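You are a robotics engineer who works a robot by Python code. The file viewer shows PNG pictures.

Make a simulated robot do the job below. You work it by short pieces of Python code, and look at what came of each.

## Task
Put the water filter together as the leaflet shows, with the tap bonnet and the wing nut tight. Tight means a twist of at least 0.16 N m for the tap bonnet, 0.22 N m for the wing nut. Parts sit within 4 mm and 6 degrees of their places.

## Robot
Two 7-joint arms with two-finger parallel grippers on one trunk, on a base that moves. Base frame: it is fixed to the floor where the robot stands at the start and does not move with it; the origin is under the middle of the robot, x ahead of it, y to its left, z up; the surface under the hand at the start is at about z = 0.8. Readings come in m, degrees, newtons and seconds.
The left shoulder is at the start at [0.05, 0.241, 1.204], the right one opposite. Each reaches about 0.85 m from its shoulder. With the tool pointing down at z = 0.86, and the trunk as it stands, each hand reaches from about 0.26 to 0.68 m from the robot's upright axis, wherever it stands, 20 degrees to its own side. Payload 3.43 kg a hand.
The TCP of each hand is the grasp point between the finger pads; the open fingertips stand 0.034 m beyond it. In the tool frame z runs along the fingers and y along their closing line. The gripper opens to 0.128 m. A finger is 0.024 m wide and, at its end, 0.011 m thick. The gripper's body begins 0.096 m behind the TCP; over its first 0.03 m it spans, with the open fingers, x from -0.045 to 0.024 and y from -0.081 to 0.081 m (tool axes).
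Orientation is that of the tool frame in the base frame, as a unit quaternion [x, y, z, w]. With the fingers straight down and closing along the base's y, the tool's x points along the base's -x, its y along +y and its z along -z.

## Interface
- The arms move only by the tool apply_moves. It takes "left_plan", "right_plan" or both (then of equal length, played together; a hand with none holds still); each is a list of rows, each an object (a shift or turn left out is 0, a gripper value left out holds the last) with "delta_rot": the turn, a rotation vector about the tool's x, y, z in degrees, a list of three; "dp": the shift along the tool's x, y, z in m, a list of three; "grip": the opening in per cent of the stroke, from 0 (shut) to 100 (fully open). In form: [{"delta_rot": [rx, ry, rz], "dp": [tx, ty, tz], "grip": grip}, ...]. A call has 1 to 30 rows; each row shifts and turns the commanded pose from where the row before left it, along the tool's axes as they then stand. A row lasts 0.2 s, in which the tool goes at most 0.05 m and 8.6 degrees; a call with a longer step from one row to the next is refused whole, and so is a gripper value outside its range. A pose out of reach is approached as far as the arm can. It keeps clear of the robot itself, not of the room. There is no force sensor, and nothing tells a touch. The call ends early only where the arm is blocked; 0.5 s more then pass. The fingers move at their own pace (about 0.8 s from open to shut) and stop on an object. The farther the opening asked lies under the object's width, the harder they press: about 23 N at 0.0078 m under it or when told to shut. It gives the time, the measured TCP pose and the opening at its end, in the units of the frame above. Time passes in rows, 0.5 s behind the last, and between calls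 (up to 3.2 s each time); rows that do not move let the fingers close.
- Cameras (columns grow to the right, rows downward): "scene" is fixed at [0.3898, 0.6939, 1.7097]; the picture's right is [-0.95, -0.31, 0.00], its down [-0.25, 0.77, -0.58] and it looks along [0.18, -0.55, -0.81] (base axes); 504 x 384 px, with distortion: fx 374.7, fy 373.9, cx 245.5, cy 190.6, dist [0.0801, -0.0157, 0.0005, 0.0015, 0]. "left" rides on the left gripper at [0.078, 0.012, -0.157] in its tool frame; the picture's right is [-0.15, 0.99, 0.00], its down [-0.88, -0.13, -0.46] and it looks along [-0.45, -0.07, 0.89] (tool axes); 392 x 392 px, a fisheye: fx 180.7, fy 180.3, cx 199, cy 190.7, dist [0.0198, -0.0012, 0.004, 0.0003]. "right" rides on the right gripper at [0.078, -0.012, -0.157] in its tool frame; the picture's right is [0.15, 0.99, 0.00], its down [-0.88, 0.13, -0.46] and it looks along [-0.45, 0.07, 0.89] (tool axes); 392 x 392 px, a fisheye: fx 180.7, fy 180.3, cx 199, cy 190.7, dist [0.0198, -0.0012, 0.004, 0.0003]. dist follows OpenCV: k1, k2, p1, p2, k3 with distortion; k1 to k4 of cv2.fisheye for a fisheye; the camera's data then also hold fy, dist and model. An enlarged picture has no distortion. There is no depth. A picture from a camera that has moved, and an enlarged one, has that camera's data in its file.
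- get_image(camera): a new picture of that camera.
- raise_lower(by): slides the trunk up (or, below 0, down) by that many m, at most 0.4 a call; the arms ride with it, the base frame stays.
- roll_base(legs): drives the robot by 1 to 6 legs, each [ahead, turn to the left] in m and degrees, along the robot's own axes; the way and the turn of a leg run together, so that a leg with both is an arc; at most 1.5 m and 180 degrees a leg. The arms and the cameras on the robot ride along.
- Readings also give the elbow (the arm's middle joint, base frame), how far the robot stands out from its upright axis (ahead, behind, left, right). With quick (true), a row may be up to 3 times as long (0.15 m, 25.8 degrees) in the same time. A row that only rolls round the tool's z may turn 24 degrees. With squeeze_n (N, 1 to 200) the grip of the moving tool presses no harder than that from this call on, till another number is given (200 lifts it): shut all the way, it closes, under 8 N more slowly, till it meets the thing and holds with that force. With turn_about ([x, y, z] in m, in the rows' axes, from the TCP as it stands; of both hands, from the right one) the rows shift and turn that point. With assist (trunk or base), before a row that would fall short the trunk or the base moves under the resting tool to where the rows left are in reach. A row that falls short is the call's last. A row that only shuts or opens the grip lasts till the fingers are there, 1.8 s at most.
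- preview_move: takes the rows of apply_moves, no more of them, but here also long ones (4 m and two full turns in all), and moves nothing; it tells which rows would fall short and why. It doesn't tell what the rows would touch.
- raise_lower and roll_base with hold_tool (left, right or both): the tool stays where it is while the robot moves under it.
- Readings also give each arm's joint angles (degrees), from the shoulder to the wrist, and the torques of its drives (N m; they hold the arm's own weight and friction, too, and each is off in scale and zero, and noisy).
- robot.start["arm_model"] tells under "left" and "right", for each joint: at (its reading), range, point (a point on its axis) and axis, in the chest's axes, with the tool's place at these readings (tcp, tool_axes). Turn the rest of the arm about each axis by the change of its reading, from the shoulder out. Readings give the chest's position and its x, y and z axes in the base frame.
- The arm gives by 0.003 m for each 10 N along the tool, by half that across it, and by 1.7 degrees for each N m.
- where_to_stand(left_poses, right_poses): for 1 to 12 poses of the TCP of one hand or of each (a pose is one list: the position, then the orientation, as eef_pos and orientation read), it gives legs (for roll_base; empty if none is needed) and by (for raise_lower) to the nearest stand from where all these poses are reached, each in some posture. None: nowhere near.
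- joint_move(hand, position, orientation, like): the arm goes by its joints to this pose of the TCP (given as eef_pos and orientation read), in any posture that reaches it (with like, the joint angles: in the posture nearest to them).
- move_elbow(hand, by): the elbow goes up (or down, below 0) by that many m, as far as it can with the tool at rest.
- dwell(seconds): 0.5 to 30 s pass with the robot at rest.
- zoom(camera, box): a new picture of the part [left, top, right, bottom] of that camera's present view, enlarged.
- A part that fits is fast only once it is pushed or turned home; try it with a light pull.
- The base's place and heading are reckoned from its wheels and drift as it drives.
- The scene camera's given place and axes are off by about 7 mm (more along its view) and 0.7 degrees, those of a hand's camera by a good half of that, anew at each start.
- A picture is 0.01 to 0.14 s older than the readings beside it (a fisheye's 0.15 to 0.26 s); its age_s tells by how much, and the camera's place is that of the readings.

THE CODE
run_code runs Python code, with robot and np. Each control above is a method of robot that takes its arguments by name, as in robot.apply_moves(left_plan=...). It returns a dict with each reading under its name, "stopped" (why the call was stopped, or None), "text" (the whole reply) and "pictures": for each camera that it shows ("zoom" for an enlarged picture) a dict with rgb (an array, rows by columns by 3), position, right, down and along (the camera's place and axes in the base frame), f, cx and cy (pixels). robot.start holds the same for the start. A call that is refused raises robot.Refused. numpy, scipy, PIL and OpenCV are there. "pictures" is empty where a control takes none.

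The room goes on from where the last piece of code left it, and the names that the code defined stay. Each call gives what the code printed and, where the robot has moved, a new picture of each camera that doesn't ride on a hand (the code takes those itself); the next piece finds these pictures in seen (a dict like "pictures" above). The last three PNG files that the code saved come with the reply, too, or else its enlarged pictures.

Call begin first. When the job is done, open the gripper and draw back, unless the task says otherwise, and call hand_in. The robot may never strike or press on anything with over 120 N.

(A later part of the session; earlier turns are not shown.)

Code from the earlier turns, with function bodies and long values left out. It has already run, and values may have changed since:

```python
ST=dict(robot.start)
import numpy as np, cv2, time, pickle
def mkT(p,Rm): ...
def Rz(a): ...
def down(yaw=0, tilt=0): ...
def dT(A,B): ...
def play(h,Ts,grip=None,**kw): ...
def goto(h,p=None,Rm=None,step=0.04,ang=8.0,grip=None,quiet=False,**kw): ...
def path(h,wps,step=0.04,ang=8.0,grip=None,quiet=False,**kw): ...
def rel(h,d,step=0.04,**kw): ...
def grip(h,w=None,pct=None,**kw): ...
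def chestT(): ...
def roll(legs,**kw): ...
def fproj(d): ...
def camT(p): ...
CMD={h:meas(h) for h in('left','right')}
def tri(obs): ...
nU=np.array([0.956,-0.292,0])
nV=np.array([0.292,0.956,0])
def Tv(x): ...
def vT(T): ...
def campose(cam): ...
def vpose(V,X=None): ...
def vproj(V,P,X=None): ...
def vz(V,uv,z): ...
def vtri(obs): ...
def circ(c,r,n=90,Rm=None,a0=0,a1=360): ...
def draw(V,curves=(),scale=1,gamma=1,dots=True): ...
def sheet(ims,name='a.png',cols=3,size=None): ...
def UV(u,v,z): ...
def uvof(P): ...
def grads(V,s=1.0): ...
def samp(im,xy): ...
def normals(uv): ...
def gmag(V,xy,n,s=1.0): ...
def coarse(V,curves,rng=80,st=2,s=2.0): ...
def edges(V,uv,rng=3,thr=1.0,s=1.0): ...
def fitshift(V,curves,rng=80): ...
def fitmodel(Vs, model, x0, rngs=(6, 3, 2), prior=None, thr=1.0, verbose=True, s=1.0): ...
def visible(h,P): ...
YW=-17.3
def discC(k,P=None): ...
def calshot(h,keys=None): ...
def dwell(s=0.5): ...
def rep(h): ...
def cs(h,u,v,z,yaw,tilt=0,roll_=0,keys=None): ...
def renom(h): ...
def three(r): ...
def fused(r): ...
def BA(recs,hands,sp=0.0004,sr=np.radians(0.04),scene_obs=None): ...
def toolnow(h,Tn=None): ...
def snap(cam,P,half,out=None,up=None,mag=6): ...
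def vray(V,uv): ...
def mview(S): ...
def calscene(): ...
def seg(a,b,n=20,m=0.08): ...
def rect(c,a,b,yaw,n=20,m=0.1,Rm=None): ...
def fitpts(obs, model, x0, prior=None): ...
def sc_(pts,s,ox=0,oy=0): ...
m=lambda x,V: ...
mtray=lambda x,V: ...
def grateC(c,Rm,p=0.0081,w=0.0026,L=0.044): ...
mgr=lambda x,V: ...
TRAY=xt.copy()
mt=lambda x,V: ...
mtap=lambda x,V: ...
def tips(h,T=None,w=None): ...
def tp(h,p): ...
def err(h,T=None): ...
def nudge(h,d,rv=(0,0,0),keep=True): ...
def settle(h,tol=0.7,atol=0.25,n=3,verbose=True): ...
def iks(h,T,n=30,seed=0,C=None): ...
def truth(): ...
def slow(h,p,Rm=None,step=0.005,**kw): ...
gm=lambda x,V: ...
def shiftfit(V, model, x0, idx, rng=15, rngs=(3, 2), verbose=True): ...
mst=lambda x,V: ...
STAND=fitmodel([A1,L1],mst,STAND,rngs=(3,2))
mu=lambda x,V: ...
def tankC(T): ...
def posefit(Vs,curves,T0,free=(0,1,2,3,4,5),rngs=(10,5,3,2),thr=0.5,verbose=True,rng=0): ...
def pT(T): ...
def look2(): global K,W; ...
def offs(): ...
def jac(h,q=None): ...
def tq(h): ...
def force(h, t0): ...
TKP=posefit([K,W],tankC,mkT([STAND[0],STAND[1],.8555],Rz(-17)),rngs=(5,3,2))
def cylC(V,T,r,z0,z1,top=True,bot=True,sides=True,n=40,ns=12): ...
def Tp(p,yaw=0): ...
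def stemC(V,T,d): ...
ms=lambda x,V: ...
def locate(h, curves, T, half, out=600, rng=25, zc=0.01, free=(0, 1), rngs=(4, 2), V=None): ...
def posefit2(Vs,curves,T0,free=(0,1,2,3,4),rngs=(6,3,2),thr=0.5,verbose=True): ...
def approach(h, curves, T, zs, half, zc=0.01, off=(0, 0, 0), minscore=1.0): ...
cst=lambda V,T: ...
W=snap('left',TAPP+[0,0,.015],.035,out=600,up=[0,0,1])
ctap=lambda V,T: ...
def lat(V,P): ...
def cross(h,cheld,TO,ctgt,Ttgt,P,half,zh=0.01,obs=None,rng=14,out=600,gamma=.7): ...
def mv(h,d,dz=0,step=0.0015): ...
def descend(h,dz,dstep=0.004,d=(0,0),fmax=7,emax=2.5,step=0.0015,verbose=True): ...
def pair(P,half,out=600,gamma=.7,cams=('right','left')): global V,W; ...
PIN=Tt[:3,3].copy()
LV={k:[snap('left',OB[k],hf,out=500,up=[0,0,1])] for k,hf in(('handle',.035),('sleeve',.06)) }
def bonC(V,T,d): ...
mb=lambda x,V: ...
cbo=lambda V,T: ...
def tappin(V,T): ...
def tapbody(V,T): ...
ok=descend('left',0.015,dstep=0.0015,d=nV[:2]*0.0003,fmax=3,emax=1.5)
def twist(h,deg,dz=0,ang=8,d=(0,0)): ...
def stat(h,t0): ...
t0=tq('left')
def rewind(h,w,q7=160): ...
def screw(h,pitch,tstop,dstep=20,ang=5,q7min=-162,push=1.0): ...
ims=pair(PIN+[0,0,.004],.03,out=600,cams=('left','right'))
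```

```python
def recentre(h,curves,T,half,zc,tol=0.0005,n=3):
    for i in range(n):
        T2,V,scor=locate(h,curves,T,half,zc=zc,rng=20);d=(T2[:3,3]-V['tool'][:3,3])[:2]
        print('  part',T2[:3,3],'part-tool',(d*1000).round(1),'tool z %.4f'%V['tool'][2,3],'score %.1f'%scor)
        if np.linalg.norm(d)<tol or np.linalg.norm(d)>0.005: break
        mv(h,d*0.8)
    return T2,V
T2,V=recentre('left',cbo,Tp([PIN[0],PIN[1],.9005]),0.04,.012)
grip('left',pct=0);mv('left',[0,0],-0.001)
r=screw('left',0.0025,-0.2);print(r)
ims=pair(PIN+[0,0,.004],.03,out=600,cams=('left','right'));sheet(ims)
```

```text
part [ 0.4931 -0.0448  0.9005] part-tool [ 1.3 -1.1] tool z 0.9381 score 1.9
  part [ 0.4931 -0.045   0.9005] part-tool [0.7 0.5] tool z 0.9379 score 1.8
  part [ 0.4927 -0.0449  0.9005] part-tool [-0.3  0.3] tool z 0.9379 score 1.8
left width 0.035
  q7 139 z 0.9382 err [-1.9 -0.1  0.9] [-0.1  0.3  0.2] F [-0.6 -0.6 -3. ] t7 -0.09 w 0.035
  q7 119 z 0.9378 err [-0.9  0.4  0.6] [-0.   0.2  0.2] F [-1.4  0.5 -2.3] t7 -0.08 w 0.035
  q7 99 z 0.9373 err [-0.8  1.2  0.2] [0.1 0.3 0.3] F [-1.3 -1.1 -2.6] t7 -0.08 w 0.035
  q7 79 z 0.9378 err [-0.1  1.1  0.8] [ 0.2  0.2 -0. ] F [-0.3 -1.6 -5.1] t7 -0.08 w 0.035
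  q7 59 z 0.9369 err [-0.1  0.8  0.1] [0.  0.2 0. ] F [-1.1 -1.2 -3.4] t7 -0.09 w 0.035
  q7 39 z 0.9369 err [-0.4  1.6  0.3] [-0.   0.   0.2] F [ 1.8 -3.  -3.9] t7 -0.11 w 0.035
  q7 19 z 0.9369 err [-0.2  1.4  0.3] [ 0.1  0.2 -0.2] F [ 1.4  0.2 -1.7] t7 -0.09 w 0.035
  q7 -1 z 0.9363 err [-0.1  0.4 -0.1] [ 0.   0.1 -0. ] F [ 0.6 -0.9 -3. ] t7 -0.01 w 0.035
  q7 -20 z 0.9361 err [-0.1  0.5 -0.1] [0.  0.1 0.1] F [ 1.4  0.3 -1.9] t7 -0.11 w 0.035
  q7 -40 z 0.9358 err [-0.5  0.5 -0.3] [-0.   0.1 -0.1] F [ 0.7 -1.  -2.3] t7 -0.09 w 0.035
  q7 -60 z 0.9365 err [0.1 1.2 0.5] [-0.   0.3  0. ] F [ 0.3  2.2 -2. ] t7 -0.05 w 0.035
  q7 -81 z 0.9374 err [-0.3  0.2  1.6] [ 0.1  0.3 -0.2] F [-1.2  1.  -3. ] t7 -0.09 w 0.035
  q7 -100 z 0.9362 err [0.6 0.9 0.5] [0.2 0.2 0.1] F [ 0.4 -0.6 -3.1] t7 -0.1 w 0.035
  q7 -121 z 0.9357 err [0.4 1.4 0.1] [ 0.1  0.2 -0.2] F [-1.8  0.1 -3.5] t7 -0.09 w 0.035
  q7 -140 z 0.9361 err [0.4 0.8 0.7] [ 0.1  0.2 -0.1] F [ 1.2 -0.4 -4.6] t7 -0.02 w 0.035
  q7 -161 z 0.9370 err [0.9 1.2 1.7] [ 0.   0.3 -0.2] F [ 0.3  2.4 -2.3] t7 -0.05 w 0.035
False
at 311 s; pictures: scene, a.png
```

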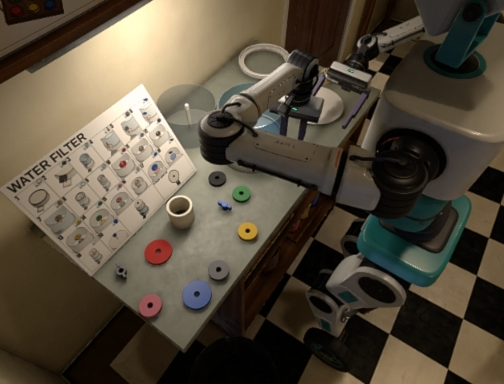

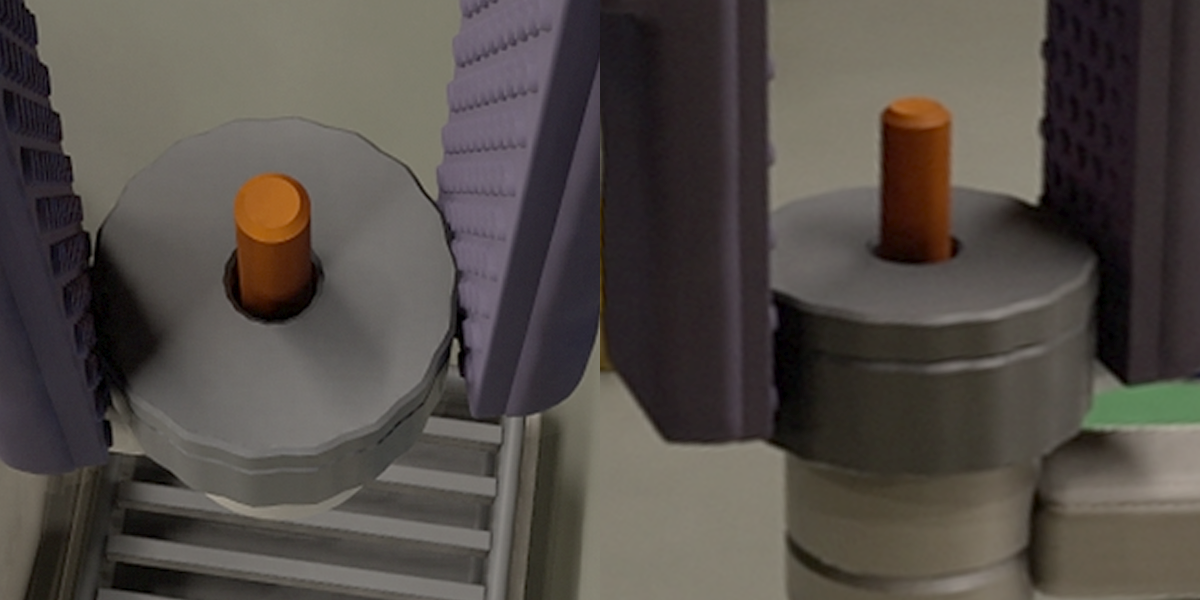

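```python
rewind('left',0.044);mv('left',[0,0],0.002)
T2,V=recentre('left',cbo,Tp([PIN[0],PIN[1],.8975]),0.04,.012)
grip('left',pct=0);mv('left',[0,0],-0.001)
r=screw('left',0.003,-0.17,dstep=10,ang=4);print(r)
ims=pair(PIN+[0,0,.004],.03,out=600,cams=('left','right'));sheet(ims)
```

```text
left width 0.0442
  rewound [79.8, 16.8, -86.4, 110.4, -99.2, 93.7, 159.1] [-0.   0.4  1.8] [-0.2  0.  -0. ]
  part [ 0.4947 -0.0452  0.8975] part-tool [0.8 0.8] tool z 0.9392 score 1.7
  part [ 0.4944 -0.0449  0.8975] part-tool [0.1 0. ] tool z 0.9395 score 1.7
left width 0.0355
  q7 149 z 0.9391 err [-0.5  1.1  2.9] [-0.3  0.1  0.3] F [-1.4 -3.  -2. ] t7 -0.1 w 0.0355
  q7 139 z 0.9388 err [-0.9  0.9  2.7] [-0.1  0.   0.3] F [-3.7  1.2  0.7] t7 -0.11 w 0.0355
  q7 130 z 0.9386 err [-0.9  0.9  2.6] [-0.2  0.1  0.3] F [-0.9 -2.4 -1.1] t7 -0.06 w 0.0355
  q7 120 z 0.9385 err [-1.3  1.   2.6] [-0.3  0.2  0.4] F [-1.3 -1.3 -0.5] t7 -0.09 w 0.0355
  q7 109 z 0.9386 err [-0.6  0.9  2.7] [-0.3  0.2  0.2] F [-0.8 -0.3 -0.7] t7 -0.07 w 0.0355
  q7 100 z 0.9387 err [-0.9  0.8  3. ] [-0.2  0.2  0.3] F [-1.2  1.2 -0.2] t7 -0.08 w 0.0355
  q7 90 z 0.9388 err [-0.6  0.2  3.1] [-0.3  0.   0.1] F [-0.5 -2.7 -4.4] t7 -0.09 w 0.0355
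  q7 80 z 0.9387 err [-0.5  0.3  3.1] [-0.3  0.   0.3] F [-1.5 -0.7 -2.7] t7 -0.09 w 0.0355
  q7 70 z 0.9381 err [-0.8  0.7  2.6] [-0.3  0.1  0.3] F [-2.8 -1.6 -3.3] t7 -0.08 w 0.0355
  q7 60 z 0.9381 err [-0.6  0.4  2.6] [-0.2  0.1  0.3] F [-1.1  0.6 -2.7] t7 -0.08 w 0.0355
  q7 50 z 0.9385 err [-0.6  0.7  3.2] [-0.1  0.2  0.3] F [-0.8 -0.4 -6. ] t7 -0.06 w 0.0355
  q7 40 z 0.9383 err [0.1 1.1 3.1] [-0.1  0.2  0.5] F [ 0.  -0.7 -6.5] t7 -0.05 w 0.0355
  q7 30 z 0.9383 err [0.6 1.7 3.1] [-0.2  0.1  0.4] F [-1.1  1.2 -3.9] t7 -0.09 w 0.0355
  q7 20 z 0.9381 err [0.7 1.2 3. ] [0.1 0.2 0.4] F [-3.1 -1.  -5.9] t7 -0.11 w 0.0355
  q7 10 z 0.9375 err [0.7 0.7 2.5] [ 0.  -0.1  0.1] F [-2.5  2.2 -3. ] t7 -0.1 w 0.0355
  q7 -0 z 0.9378 err [0.6 0.7 2.9] [ 0.   0.2 -0. ] F [-2.1 -0.4 -5.7] t7 -0.1 w 0.0355
  q7 -10 z 0.9381 err [0.6 0.9 3.2] [-0.   0.1  0.3] F [-3.6  0.9 -5.5] t7 -0.1 w 0.0355
  q7 -20 z 0.9385 err [0.8 1.  3.7] [-0.   0.4  0.5] F [-0.9 -0.8 -4.7] t7 -0.08 w 0.0355
  q7 -30 z 0.9374 err [-0.2  0.4  2.7] [-0.1  0.1  0.4] F [-1.3 -1.5 -4.9] t7 -0.09 w 0.0355
  q7 -40 z 0.9373 err [0.8 1.2 2.7] [0.  0.2 0.3] F [-1.1 -0.9 -6.1] t7 -0.04 w 0.0355
  q7 -50 z 0.9379 err [0.2 0.8 3.3] [-0.1  0.2  0.6] F [-1.1 -1.9 -6.5] t7 -0.1 w 0.0355
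  q7 -60 z 0.9378 err [0.4 0.4 3.4] [-0.   0.3  0.4] F [-1.9  0.7 -5. ] t7 -0.07 w 0.0355
  q7 -70 z 0.9374 err [-0.   0.7  3.1] [-0.1  0.2  0.3] F [-2.   2.6 -3.9] t7 -0.07 w 0.0355
  q7 -80 z 0.9370 err [0.3 0.1 2.8] [-0.1  0.3  0.5] F [-1.7 -0.2 -5.2] t7 -0.06 w 0.0355
  q7 -90 z 0.9371 err [0.1 1.  2.9] [0.1 0.1 0.4] F [-2.   2.2 -3.4] t7 -0.09 w 0.0355
  q7 -100 z 0.9378 err [0.4 0.  3.7] [-0.1  0.4  0.5] F [-0.7  0.8 -3.2] t7 0.0 w 0.0355
  q7 -110 z 0.9378 err [0.2 0.6 3.8] [-0.2  0.2  0.4] F [-1.5  1.8 -3.9] t7 0.0 w 0.0355
  q7 -120 z 0.9386 err [0.4 0.8 4.7] [-0.2  0.3  0.4] F [-1.4  2.  -3.9] t7 -0.1 w 0.0355
  q7 -130 z 0.9387 err [0.9 0.9 4.9] [-0.2  0.4  0.5] F [-2.5  3.1 -3.3] t7 -0.08 w 0.0355
  q7 -139 z 0.9372 err [-0.1  0.4  3.5] [-0.1  0.2  0.5] F [-2.3  0.3 -4.5] t7 -0.1 w 0.0355
  q7 -150 z 0.9391 err [0.  0.4 5.4] [-0.1  0.4  0.7] F [-1.2  0.3 -4.3] t7 -0.06 w 0.0355
  q7 -160 z 0.9372 err [0.1 1.  3.6] [-0.   0.2  0.5] F [-1.1 -0.4 -5.1] t7 -0.07 w 0.0355
False
at 350 s; pictures: scene, a.png
```

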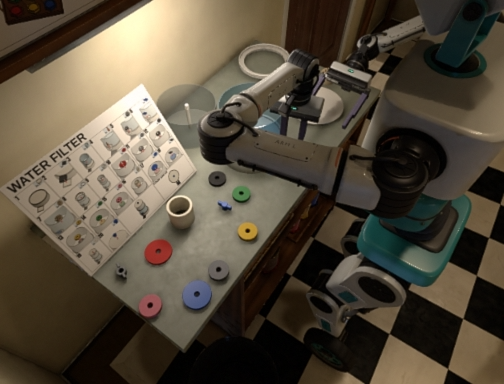

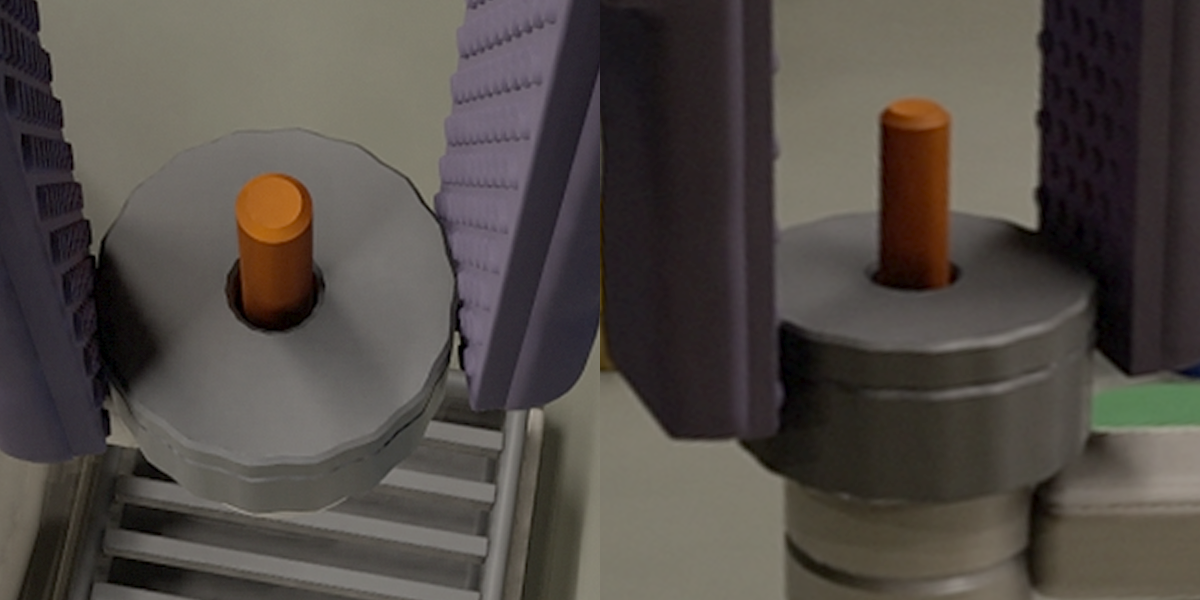

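```python
rewind('left',0.044,q7=100)
T2,V=recentre('left',cbo,Tp([PIN[0],PIN[1],.8948]),0.04,.012)
e,a=err('left');CMD['left'][2,3]+=e[2]/1000
mv('left',[0,0],0.9365-CMD['left'][2,3]);print(toolnow('left')[2,3])
grip('left',pct=0)
r=screw('left',0.003,-0.16,dstep=5,ang=2.5,q7min=-60);print(r)
ims=pair(PIN+[0,0,.004],.03,out=600,cams=('left','right'));sheet(ims)
```

```text
left width 0.0442
  rewound [81.7, 16.8, -88.1, 110.4, -97.8, 92.2, 99.6] [0.1 0.3 4.7] [-0.1 -0.1  0.4]
  part [ 0.4953 -0.0452  0.8948] part-tool [0.1 0.1] tool z 0.9383 score 1.8
0.9375077128347371
left width 0.035
  q7 95 z 0.9373 err [0.2 1.2 0.9] [-0.2 -0.1  0.7] F [ 0.8 -3.5 -1.7] t7 -0.1 w 0.035
  q7 90 z 0.9372 err [0.2 1.4 0.7] [-0.2 -0.3  0.6] F [ 0.1 -2.4  0.9] t7 -0.08 w 0.035
  q7 85 z 0.9375 err [0.3 1.5 1.1] [-0.2 -0.1  0.3] F [ 0.  -1.4  1.6] t7 -0.11 w 0.035
  q7 80 z 0.9370 err [0.2 1.3 0.7] [-0.2 -0.1  0.6] F [ 0.3 -3.   0.6] t7 -0.09 w 0.035
  q7 74 z 0.9367 err [0.  1.3 0.4] [-0.1 -0.1  0.4] F [-1.1  1.8  2.2] t7 -0.1 w 0.035
  q7 70 z 0.9369 err [-0.7  0.5  0.6] [-0.1 -0.   0.6] F [0.6 1.4 2.7] t7 -0.08 w 0.035
  q7 65 z 0.9366 err [-0.2  0.6  0.4] [-0.2 -0.   0.8] F [1.4 0.2 1.7] t7 -0.08 w 0.035
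  q7 60 z 0.9361 err [-0.8  1.1 -0.1] [-0.2  0.1  0.8] F [ 0.4 -1.8  2.1] t7 -0.09 w 0.035
  q7 55 z 0.9363 err [-1.3  1.3  0.2] [-0.3 -0.1  0.5] F [-1.2 -2.   1.5] t7 -0.1 w 0.035
  q7 50 z 0.9362 err [-0.9  1.   0.1] [-0.4  0.   0.4] F [-0.3 -0.8  2.5] t7 -0.08 w 0.035
  q7 45 z 0.9365 err [-1.   0.4  0.4] [-0.2  0.1  0.7] F [-1.   3.1  4.2] t7 -0.1 w 0.035
  q7 40 z 0.9364 err [-1.   0.7  0.4] [-0.   0.2  0.7] F [ 0.1 -2.6  1.8] t7 -0.09 w 0.035
  q7 35 z 0.9364 err [-0.8  0.9  0.4] [-0.   0.1  0.6] F [-0.2 -0.3  0.1] t7 -0.1 w 0.035
  q7 30 z 0.9368 err [-0.6  0.2  0.9] [-0.   0.1  0.6] F [-0.7 -0.5 -0.9] t7 -0.08 w 0.035
  q7 25 z 0.9365 err [-0.5  0.5  0.6] [0.  0.2 0.5] F [-0.7 -2.4 -2.3] t7 -0.1 w 0.035
  q7 20 z 0.9364 err [-0.4  0.5  0.6] [0.2 0.1 0.8] F [-1.4  1.9  2.2] t7 -0.09 w 0.035
  q7 15 z 0.9368 err [-0.7  0.5  1. ] [-0.1  0.2  0.7] F [-1.1  1.   0.3] t7 -0.08 w 0.035
  q7 10 z 0.9364 err [0.1 0.9 0.7] [-0.2  0.1  0.4] F [-1.4  1.5  4.2] t7 0.02 w 0.035
  q7 5 z 0.9363 err [-0.4  1.4  0.6] [-0.3  0.2  0.7] F [-1.2  0.   2.3] t7 -0.08 w 0.035
  q7 0 z 0.9362 err [-0.1  1.2  0.5] [-0.2  0.2  0.8] F [-0.8 -3.  -2.1] t7 -0.1 w 0.035
  q7 -5 z 0.9363 err [0.1 1.6 0.7] [-0.1  0.1  0.7] F [-1.2 -0.6 -0.2] t7 -0.12 w 0.035
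  q7 -10 z 0.9362 err [-0.2  1.8  0.7] [-0.1  0.2  0.6] F [-1.   1.5 -1.7] t7 -0.06 w 0.035
  q7 -15 z 0.9368 err [-0.4  1.6  1.3] [-0.   0.2  0.6] F [-0.3  1.  -2.3] t7 -0.08 w 0.035
  q7 -20 z 0.9372 err [-0.1  1.6  1.7] [0.1 0.2 0.5] F [-1.3 -0.5 -3.4] t7 -0.04 w 0.035
  q7 -25 z 0.9364 err [-0.2  1.5  1. ] [-0.2  0.2  0.5] F [-1.2  0.1 -2. ] t7 -0.09 w 0.035
  q7 -30 z 0.9362 err [-0.1  1.6  0.8] [-0.1  0.2  0.5] F [-1.5  0.1 -2.5] t7 -0.07 w 0.035
  q7 -35 z 0.9362 err [0.3 1.7 0.8] [-0.1  0.1  0.7] F [-2.7 -0.3 -1.3] t7 -0.09 w 0.035
  q7 -40 z 0.9371 err [-0.6  1.4  1.7] [0.  0.3 0.6] F [-3.1  2.8 -0.3] t7 -0.08 w 0.035
  q7 -45 z 0.9360 err [-0.8  0.6  0.7] [-0.   0.3  0.6] F [-3.6  3.6  0.6] t7 -0.09 w 0.035
  q7 -50 z 0.9362 err [-0.4  0.3  1. ] [0.1 0.  0.7] F [-4.2  2.1 -1.3] t7 -0.08 w 0.035
  q7 -55 z 0.9364 err [-0.1 -0.3  1.2] [0.  0.2 0.4] F [-4.   0.6 -2. ] t7 -0.1 w 0.035
False
at 379 s; pictures: scene, a.png
```

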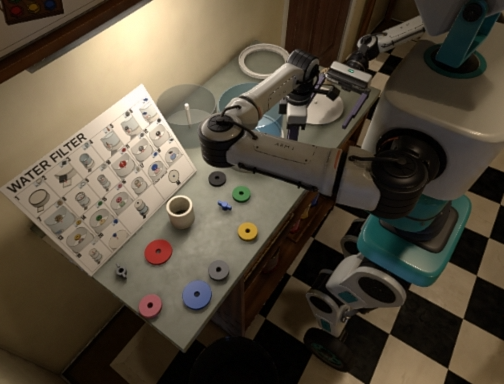

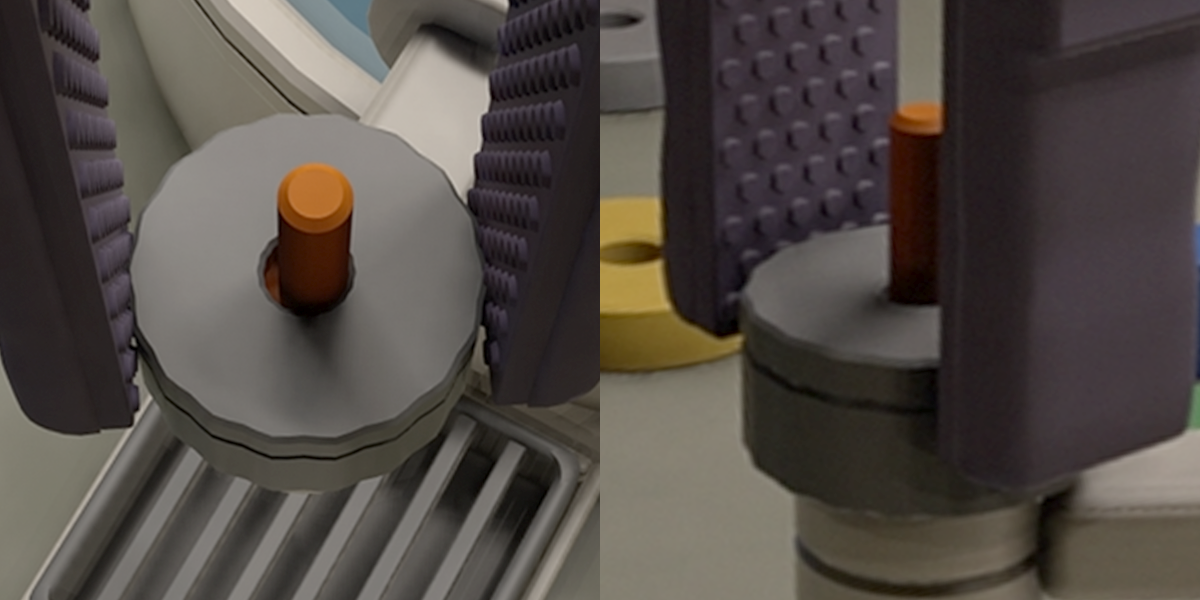

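```python
mv('left',-nU[:2]*0.0008)
r=screw('left',0.003,-0.16,dstep=5,ang=2.5,q7min=-163);print(r)
ims=pair(PIN+[0,0,.004],.03,out=600,cams=('left','right'));sheet(ims)
```

```text
q7 -60 z 0.9358 err [0.7 0.2 0.6] [-0.1  0.2  0.5] F [-0.1 -0.3 -1.3] t7 -0.11 w 0.035
  q7 -65 z 0.9364 err [0.6 0.7 1.3] [-0.1  0.2  0.5] F [ 1.3 -2.4 -3. ] t7 -0.02 w 0.035
  q7 -70 z 0.9366 err [1.2 1.4 1.5] [0.  0.3 0.6] F [0.9 1.5 0.2] t7 -0.05 w 0.035
  q7 -75 z 0.9364 err [-0.1 -0.6  1.3] [-0.   0.2  0.6] F [ 1.2  1.  -0.4] t7 -0.12 w 0.035
  q7 -79 z 0.9365 err [-0.2  0.9  1.5] [0.2 0.3 1.2] F [ 2.6  2.2 -1. ] t7 -0.33 w 0.0353
True
at 384 s; pictures: scene, a.png
```

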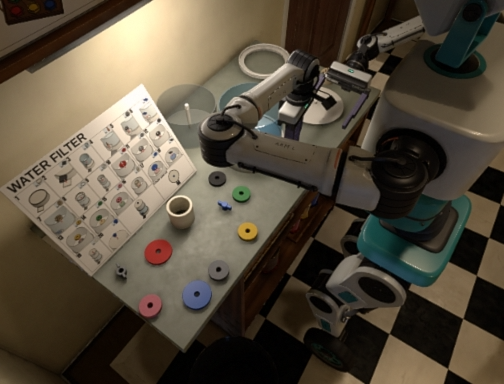

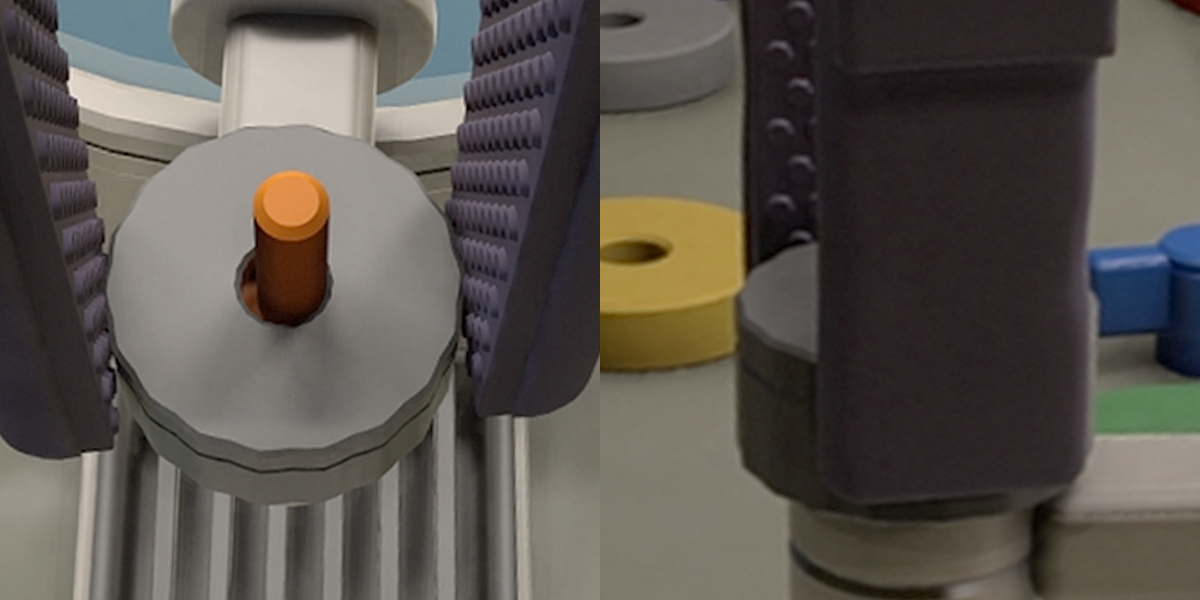

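```python
t0=tq('left')
for i in range(3): dwell();print(tq('left')[6])
for i in range(4):
    twist('left',-1.0,ang=1);stat('left',t0)
    if tq('left')[6]<-0.36: break
dwell();print(tq('left')[6]);dwell();print(tq('left')[6])
grip('left',w=0.046);dwell();print('open',tq('left')[6])
rel('left',[0,0,.06],step=0.008);dwell()
ims=pair(PIN+[0,0,.004],.04,out=600,cams=('left','right'))
K=snap('left',[.58,-.07,.86],0.16,out=900,up=[0,0,1]);W2=snap('right',[.58,-.07,.88],0.17,out=900,up=[0,0,1])
sheet(ims);sheet([draw(X_,tankC(TKP)+mst(STAND,0)+mtray(TRAY,0)) for X_ in(K,W2)],'b.png')
```

```text
-0.37
-0.36
-0.34
  q7 -80 z 0.9357 err [-0.5  1.1  0.7] [0.2 0.3 1.1] F [-3.  -0.1  0.8] t7 -0.35 w 0.0352
  q7 -81 z 0.9361 err [-0.6  1.3  1.1] [-0.   0.3  1.1] F [-1.8 -1.5 -1.8] t7 -0.37 w 0.0353
-0.33
-0.33
left width 0.0462
open -0.03
left pos [ 0.4931 -0.044   0.997 ] yaw -13.0 z [-0.004 -0.002 -1.   ] err mm [-1.3  1.3  2. ] deg [-0.09  0.24  0.43] w 0.0462 q [ 92  17 -88 111 -87  92 -82]
at 392 s; pictures: scene, a.png, b.png
```

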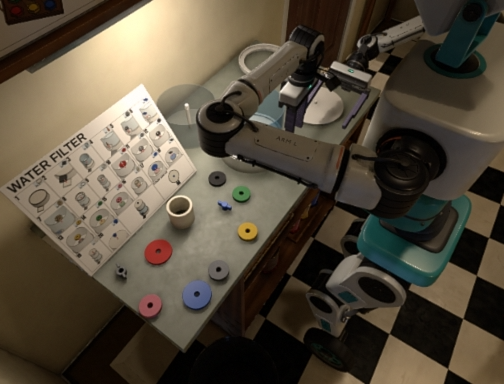

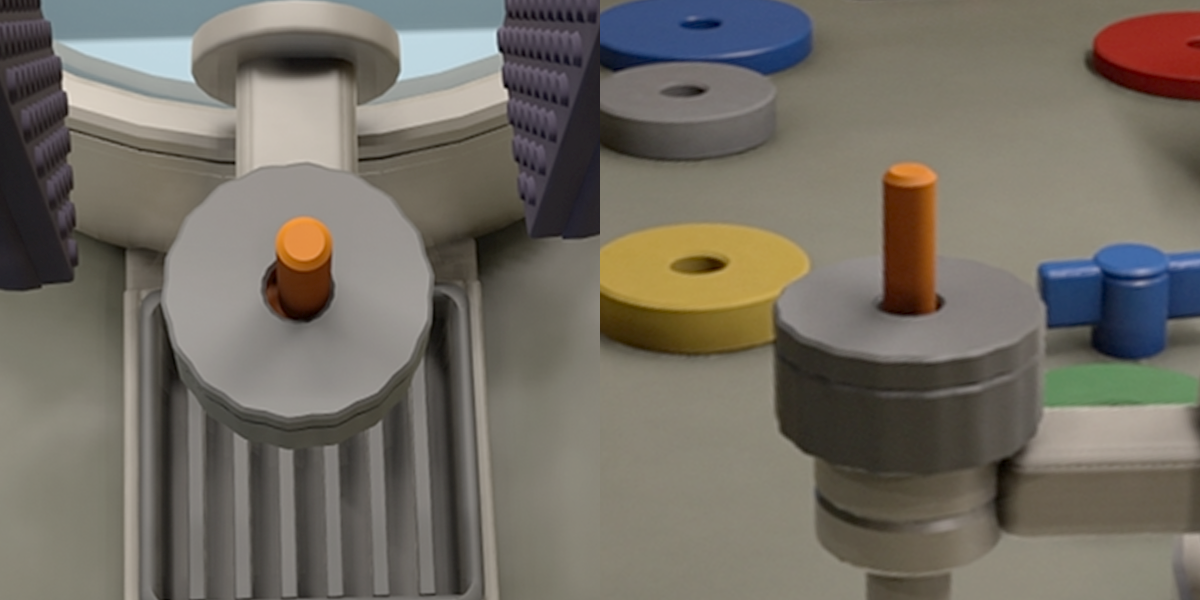

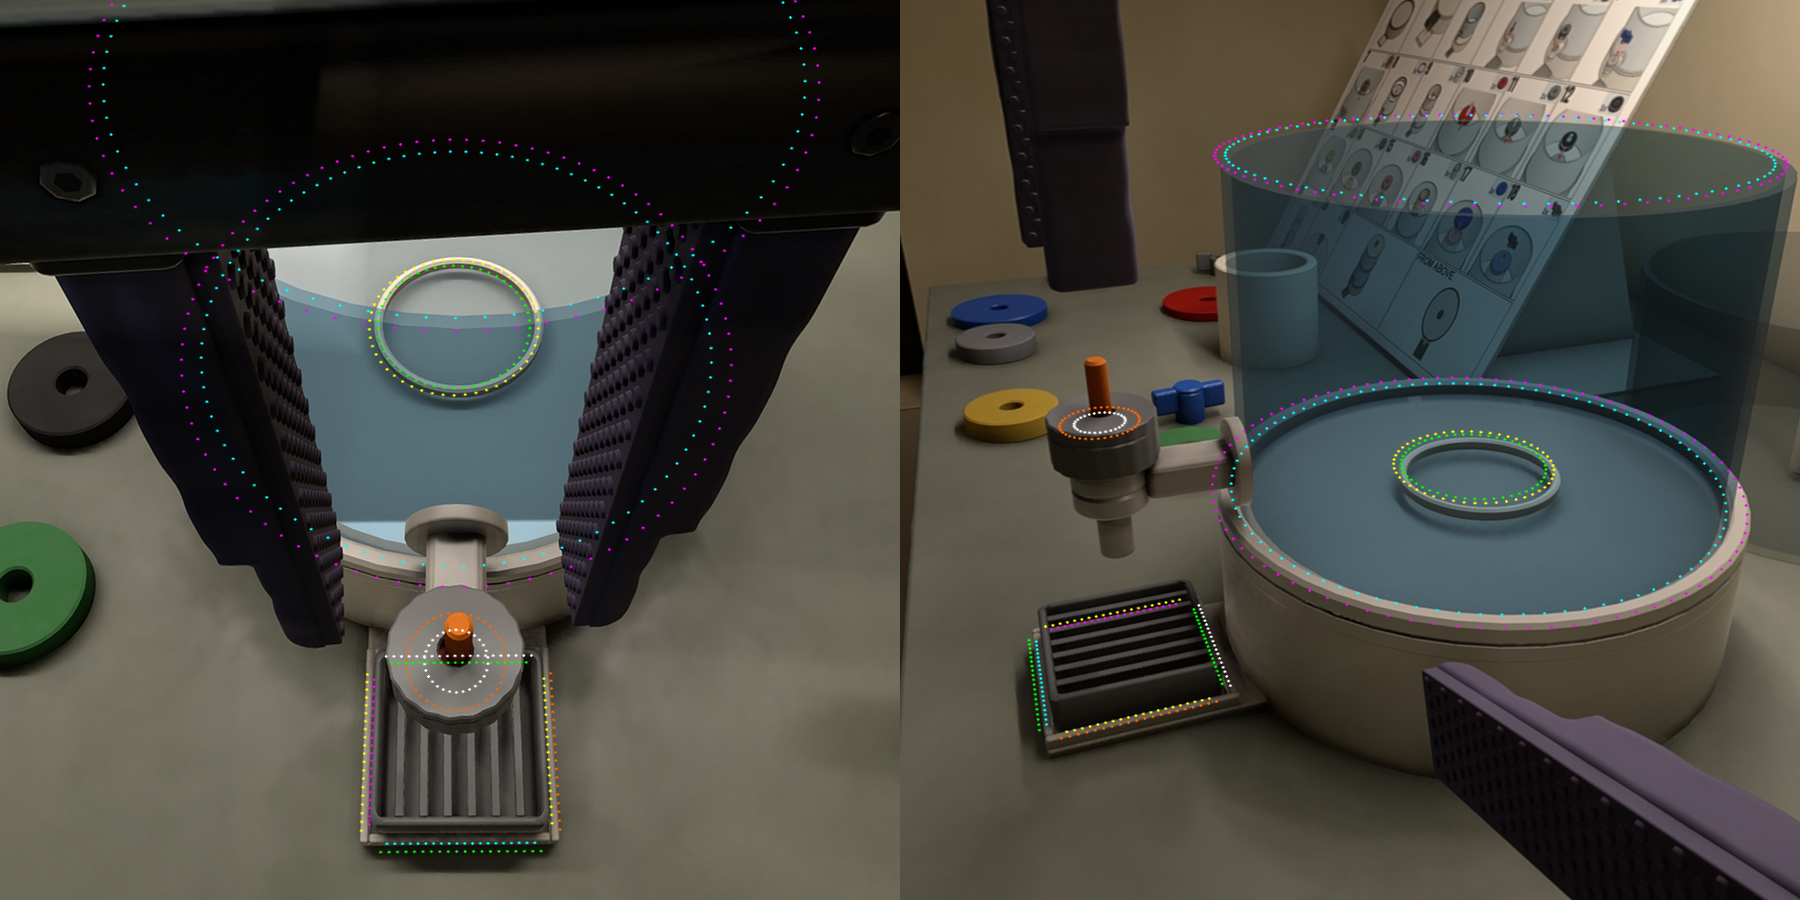

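```python
Va,Vb=LV['handle']
top,e=vtri([(Va,(248,229)),(Vb,(232,166))]);print(top,e)
a,b=vz(Va,(137,135),top[2]),vz(Va,(364,333),top[2]);print(a,b,np.linalg.norm(a-b));yh=np.degrees(np.arctan2(*(b-a)[1::-1]));print(yh)
yh=(yh+90)%180-90
def hanC(V,T,d):
    f=lambda p:np.asarray(p)@T[:3,:3].T+T[:3,3]
    r,H,L,t,Hw=d
    o=[f(circ([0,0,H],r,36))]+cylC(V,T,r+.0003,0.0008,.007,top=False)
    for sx in(-1,1):
        for sy in(-1,1): o.append(f(seg([sx*.010,sy*t,Hw],[sx*L,sy*t,Hw],10,.1)))
        o.append(f(seg([sx*L,-t,Hw],[sx*L,t,Hw],6,.2)))
    return o
goto('left',UV(.47,.22,1.0),down(YW+30),step=0.03,grip=45)
goto('left',[top[0],top[1],.92],down(yh+90),step=0.02);slow('left',[top[0],top[1],.89]);dwell()
Vc=snap('left',np.r_[top[:2],.812],.035,out=600,up=[0,0,1])
mh=lambda x,V:hanC(V,Tp(np.r_[x[:2],.8],x[2]),x[3:])
HAN=fitmodel([Vb,Vc],mh,np.r_[top[:2],yh,.0085,top[2]-.8,.022,.0032,top[2]-.801],rngs=(8,5,3,2))
sheet([draw(V,mh(HAN,V),gamma=.7) for V in(Va,Vb,Vc)])
```

```text
[0.6294 0.1561 0.8217] [0.55 0.55]
[0.6503 0.1524 0.8217] [0.6088 0.1601 0.8217] 0.042231430688037745
169.50494783081115
left pos [0.5125 0.076  1.0012] yaw 13.1 z [ 0.001 -0.006 -1.   ] err mm [-1.1  2.9  1.2] deg [-0.34 -0.04  0.4 ] w 0.0573 q [ 94  41 -87 128 -84  92 -63]
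left pos [0.6283 0.1595 0.92  ] yaw 79.9 z [-0.005 -0.004 -1.   ] err mm [-1.1  3.4  0. ] deg [-0.22  0.26  0.36] w 0.0573 q [ 86  56 -94 112 -94  84 -26]
left pos [0.6285 0.1576 0.8907] yaw 79.6 z [-0.002 -0.001 -1.   ] err mm [-0.9  1.5  0.7] deg [-0.07  0.09  0.11] w 0.0573 q [ 83  55 -95 111 -98  81 -26]
  fit [  0.6295   0.1561 -10.6322   0.0085   0.0219   0.022    0.0034   0.0206] res [['1.11/22', '1.72/5', '1.12/6', '0.59/13', '1.36/4', '0.59/10', '1.09/5', '0.93/6', '0.14/9', '-'], ['0.71/28', '0.32/12', '0.54/2', '1.22/15', '0.45/10', '0.24/10', '0.38/6', '0.63/9', '0.16/9', '1.88/2']]
at 398 s; pictures: scene, a.png
```

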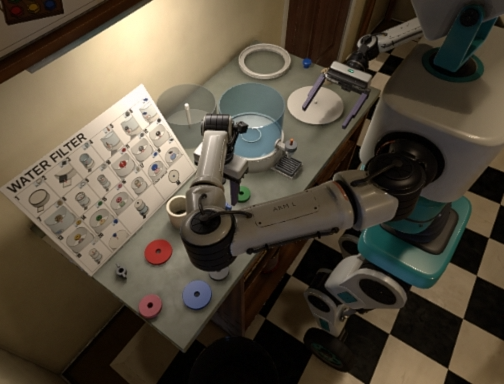

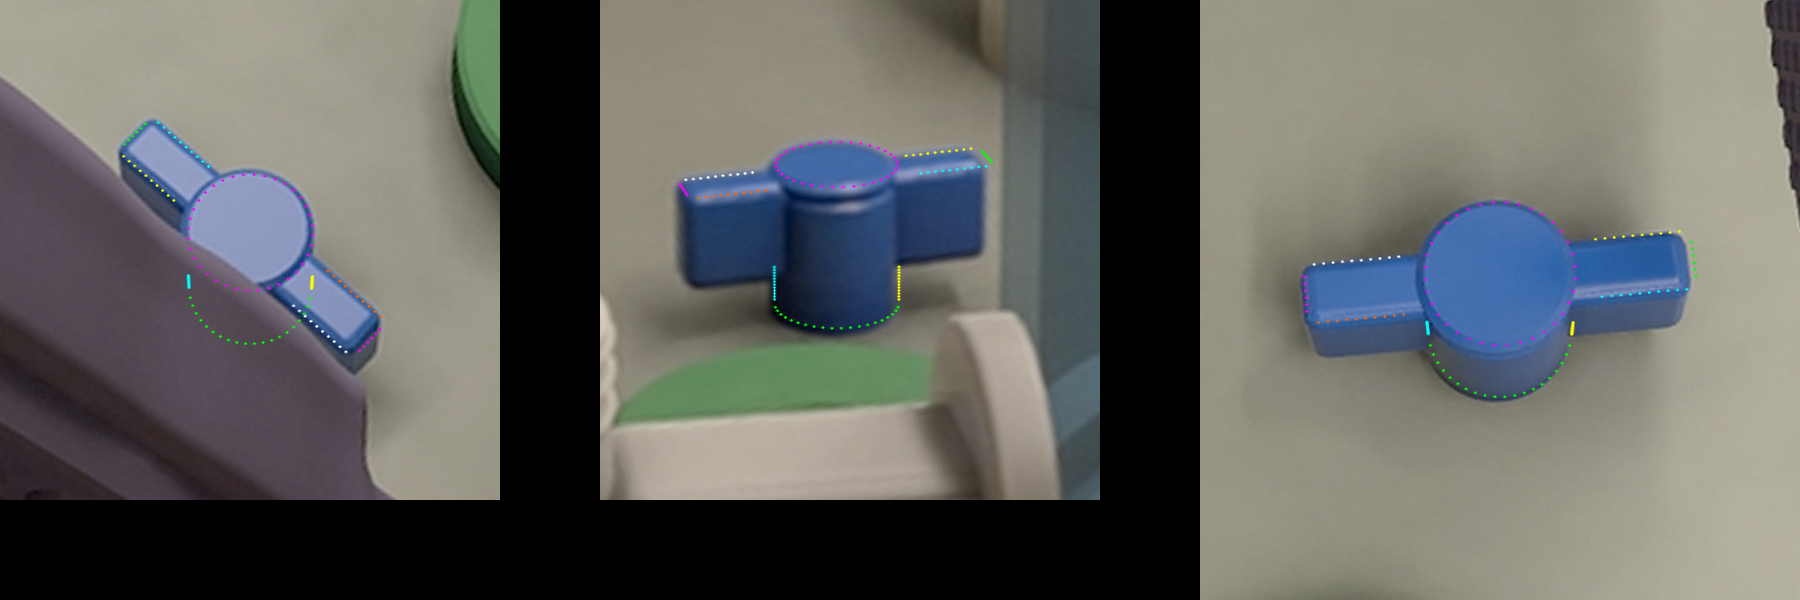

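```python
HAN[3]=.0089;HAN[4]=.0212
cha=lambda V,T:hanC(V,T,HAN[3:])
goto('left',None,down(HAN[2]+90-0.2),quiet=True)
Ts,V,ims,d=approach('left',cha,Tp([HAN[0],HAN[1],.8],HAN[2]),[.865,.8405],0.035,zc=.02)
mv('left',d*0.7)
grip('left',w=0.049);grip('left',pct=0);dwell()
T2,V,scor=locate('left',cha,Ts,0.035,zc=.02,rng=12,free=(0,1,5));TO=np.linalg.inv(V['tool'])@T2;print(TO,scor);ims=ims[-1:]+[draw(V,cha(V,T2),gamma=.6)]
rel('left',[0,0,.04],step=0.008);dwell()
V=snap('left',(toolnow('left')@TO)[:3,3]+[0,0,.02],.035,out=600,up=[0,0,1]);ims.append(draw(V,cha(V,V['tool']@TO),gamma=.6))
sheet(ims)
```

```text
z 0.8639 part [0.6289 0.1556 0.8   ] part-tool mm [ 1.2 -1.3] score 2.1
  z 0.8416 part [0.6291 0.1561 0.8   ] part-tool mm [ 0.1 -0.9] score 2.1
left width 0.0491
left width 0.0429
[[ 0.006  -1.      0.0017  0.0009]
 [-1.     -0.006   0.0002  0.0003]
 [-0.0002 -0.0017 -1.      0.0417]
 [ 0.      0.      0.      1.    ]] 1.9457034364467571
left pos [0.6278 0.157  0.8802] yaw 79.8 z [-0.003 -0.003 -1.   ] err mm [-2.6  2.4 -0.3] deg [-0.15  0.18  0.6 ] w 0.0429 q [ 83  54 -97 111 -98  80 -26]
at 408 s; pictures: scene, a.png
```

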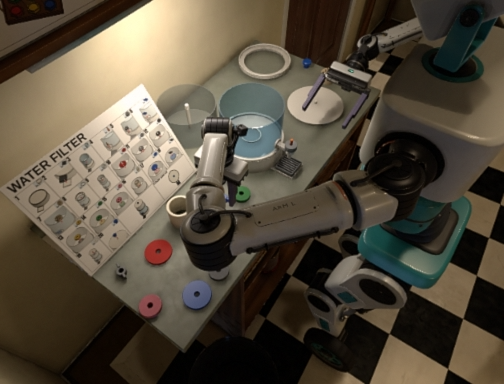

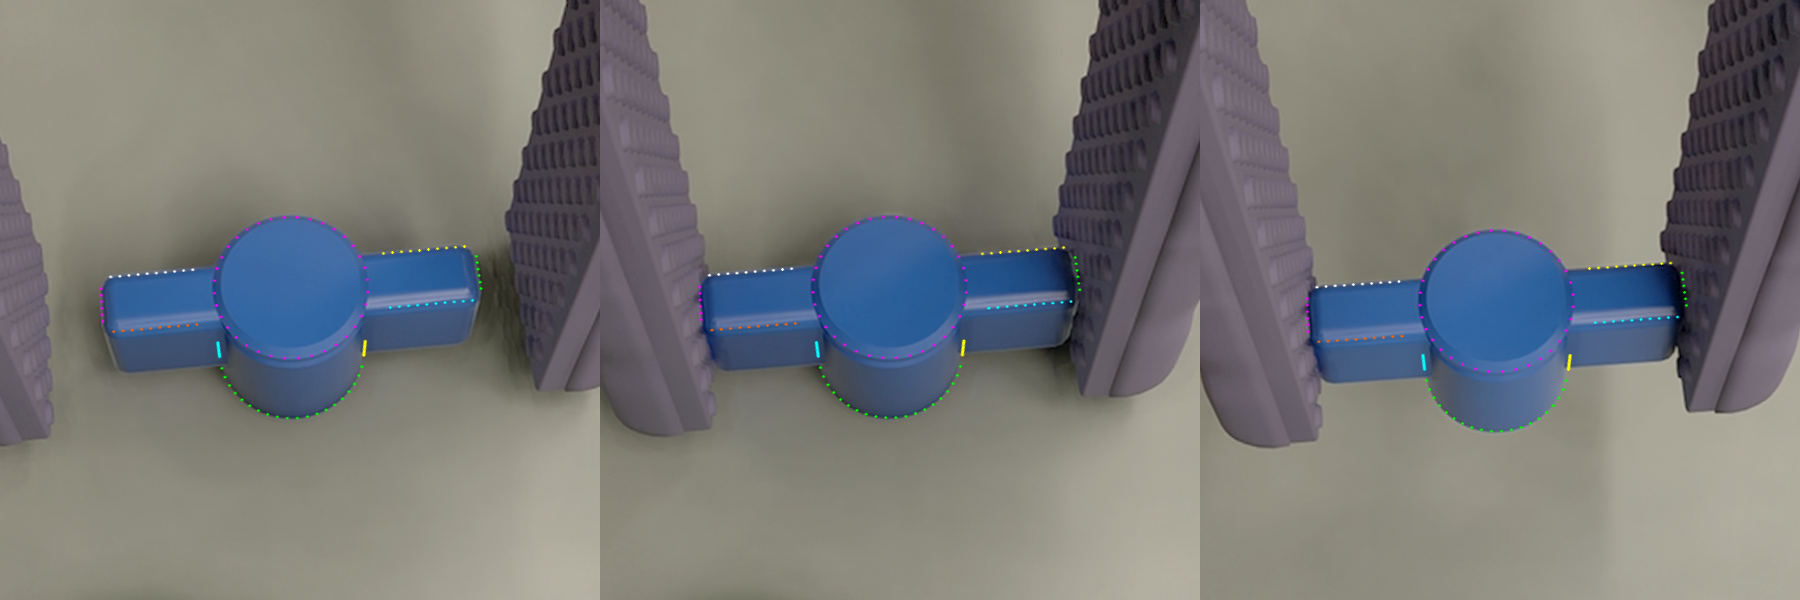

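```python
PIN=np.array([.4947,-.0455,.906])
path('left',[(UV(.52,.33,.99),None),(UV(.46,.24,1.01),down(YW+20)),(UV(.47,.13,1.01),down(-17.3))],step=0.025)
slow('left',PIN+[0,0,.102],step=0.006);dwell()
ims=pair(PIN+[0,0,.03],.04,out=800,cams=('left','right'))
cpin=lambda V,T:cylC(V,T,.0034,.006,.0238,bot=False,n=30)
cbon2=lambda V,T:[circ(T[:3,3]+[0,0,.003],.0179,48)]
for X_ in(V,W):
    a,_,s1=locate(None,cpin,Tp(PIN),0,V=X_,zc=.02,rng=20);b,_,s2=locate(None,cbon2,Tp(PIN),0,V=X_,zc=.003,rng=20);print(a[:3,3],s1,b[:3,3],s2)
sheet([draw(X_,cpin(X_,Tp(PIN))+cbon2(X_,Tp(PIN))+cha(X_,V['tool']@TO),gamma=.7) for X_ in(V,W)])
```

```text
left pos [ 0.4883 -0.0101  1.0068] yaw -16.9 z [ 0.001 -0.004 -1.   ] err mm [ 1.   2.9 -3.2] deg [-0.24 -0.08  0.39] w 0.0429 q [ 95  22 -86 117 -83  93 -84]
left pos [ 0.4953 -0.0422  1.0085] yaw -16.8 z [ 0.001 -0.004 -1.   ] err mm [0.6 3.3 0.5] deg [-0.24 -0.08  0.5 ] w 0.0429 q [ 95  17 -86 110 -84  93 -86]
[ 0.4942 -0.0448  0.906 ] 2.6818577110952324 [ 0.4958 -0.0446  0.906 ] 2.102207937571005
[ 0.4929 -0.0491  0.906 ] 2.443346870223296 [ 0.4951 -0.0433  0.906 ] 1.6880354867307903
at 414 s; pictures: scene, a.png
```

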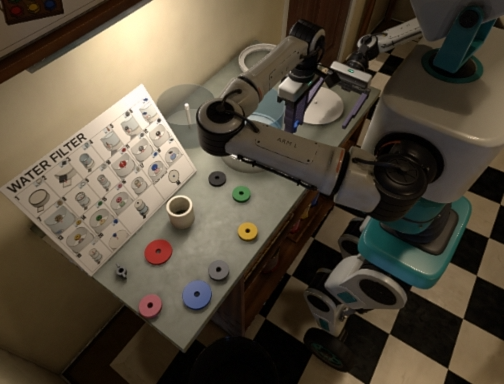

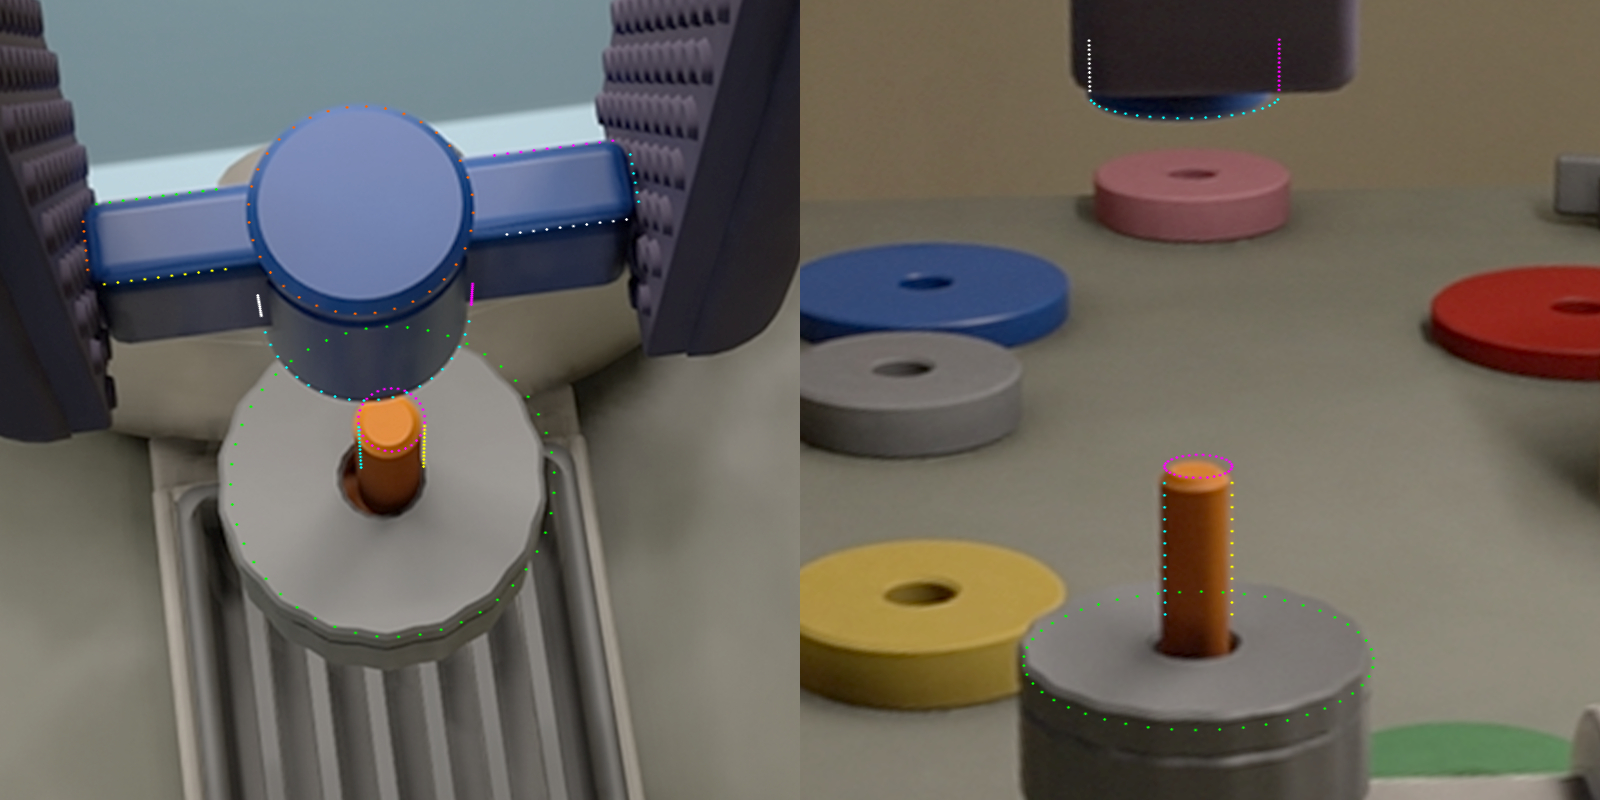

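```python
PIN=np.array([.4944,-.0450,.9052])
def ctg(V,T):
    if V['cam']=='left': return [circ(T[:3,3]+nV*0.00055+[0,0,.0042],.0179,48)]
    return cpin(V,T)
def chd(V,T):
    return cha(V,T) if V['cam']=='left' else cylC(V,T,.0092,.0008,.006,top=False)
e=(V['tool']@TO)[:3,3];mv('left',PIN[:2]-e[:2],0.9345-e[2],step=0.003)
for i in range(5):
    d,ims=cross('left',chd,TO,ctg,Tp(PIN),PIN+[0,0,.025],.03,zh=.002,out=700)
    if np.linalg.norm(d)<0.00035: break
    mv('left',d*0.8)
sheet(ims)
```

```text
target-held mm [2.27 1.29] own view [2.32 1.27] held z 0.9352 err [-0.4  0.5  0.9] [-0.3  0.2  0.5]
  target-held mm [-0.33  0.08] own view [-2.5   0.96] held z 0.9347 err [0.3 0.6 0.4] [-0.2  0.1  0.5]
at 418 s; pictures: scene, a.png
```

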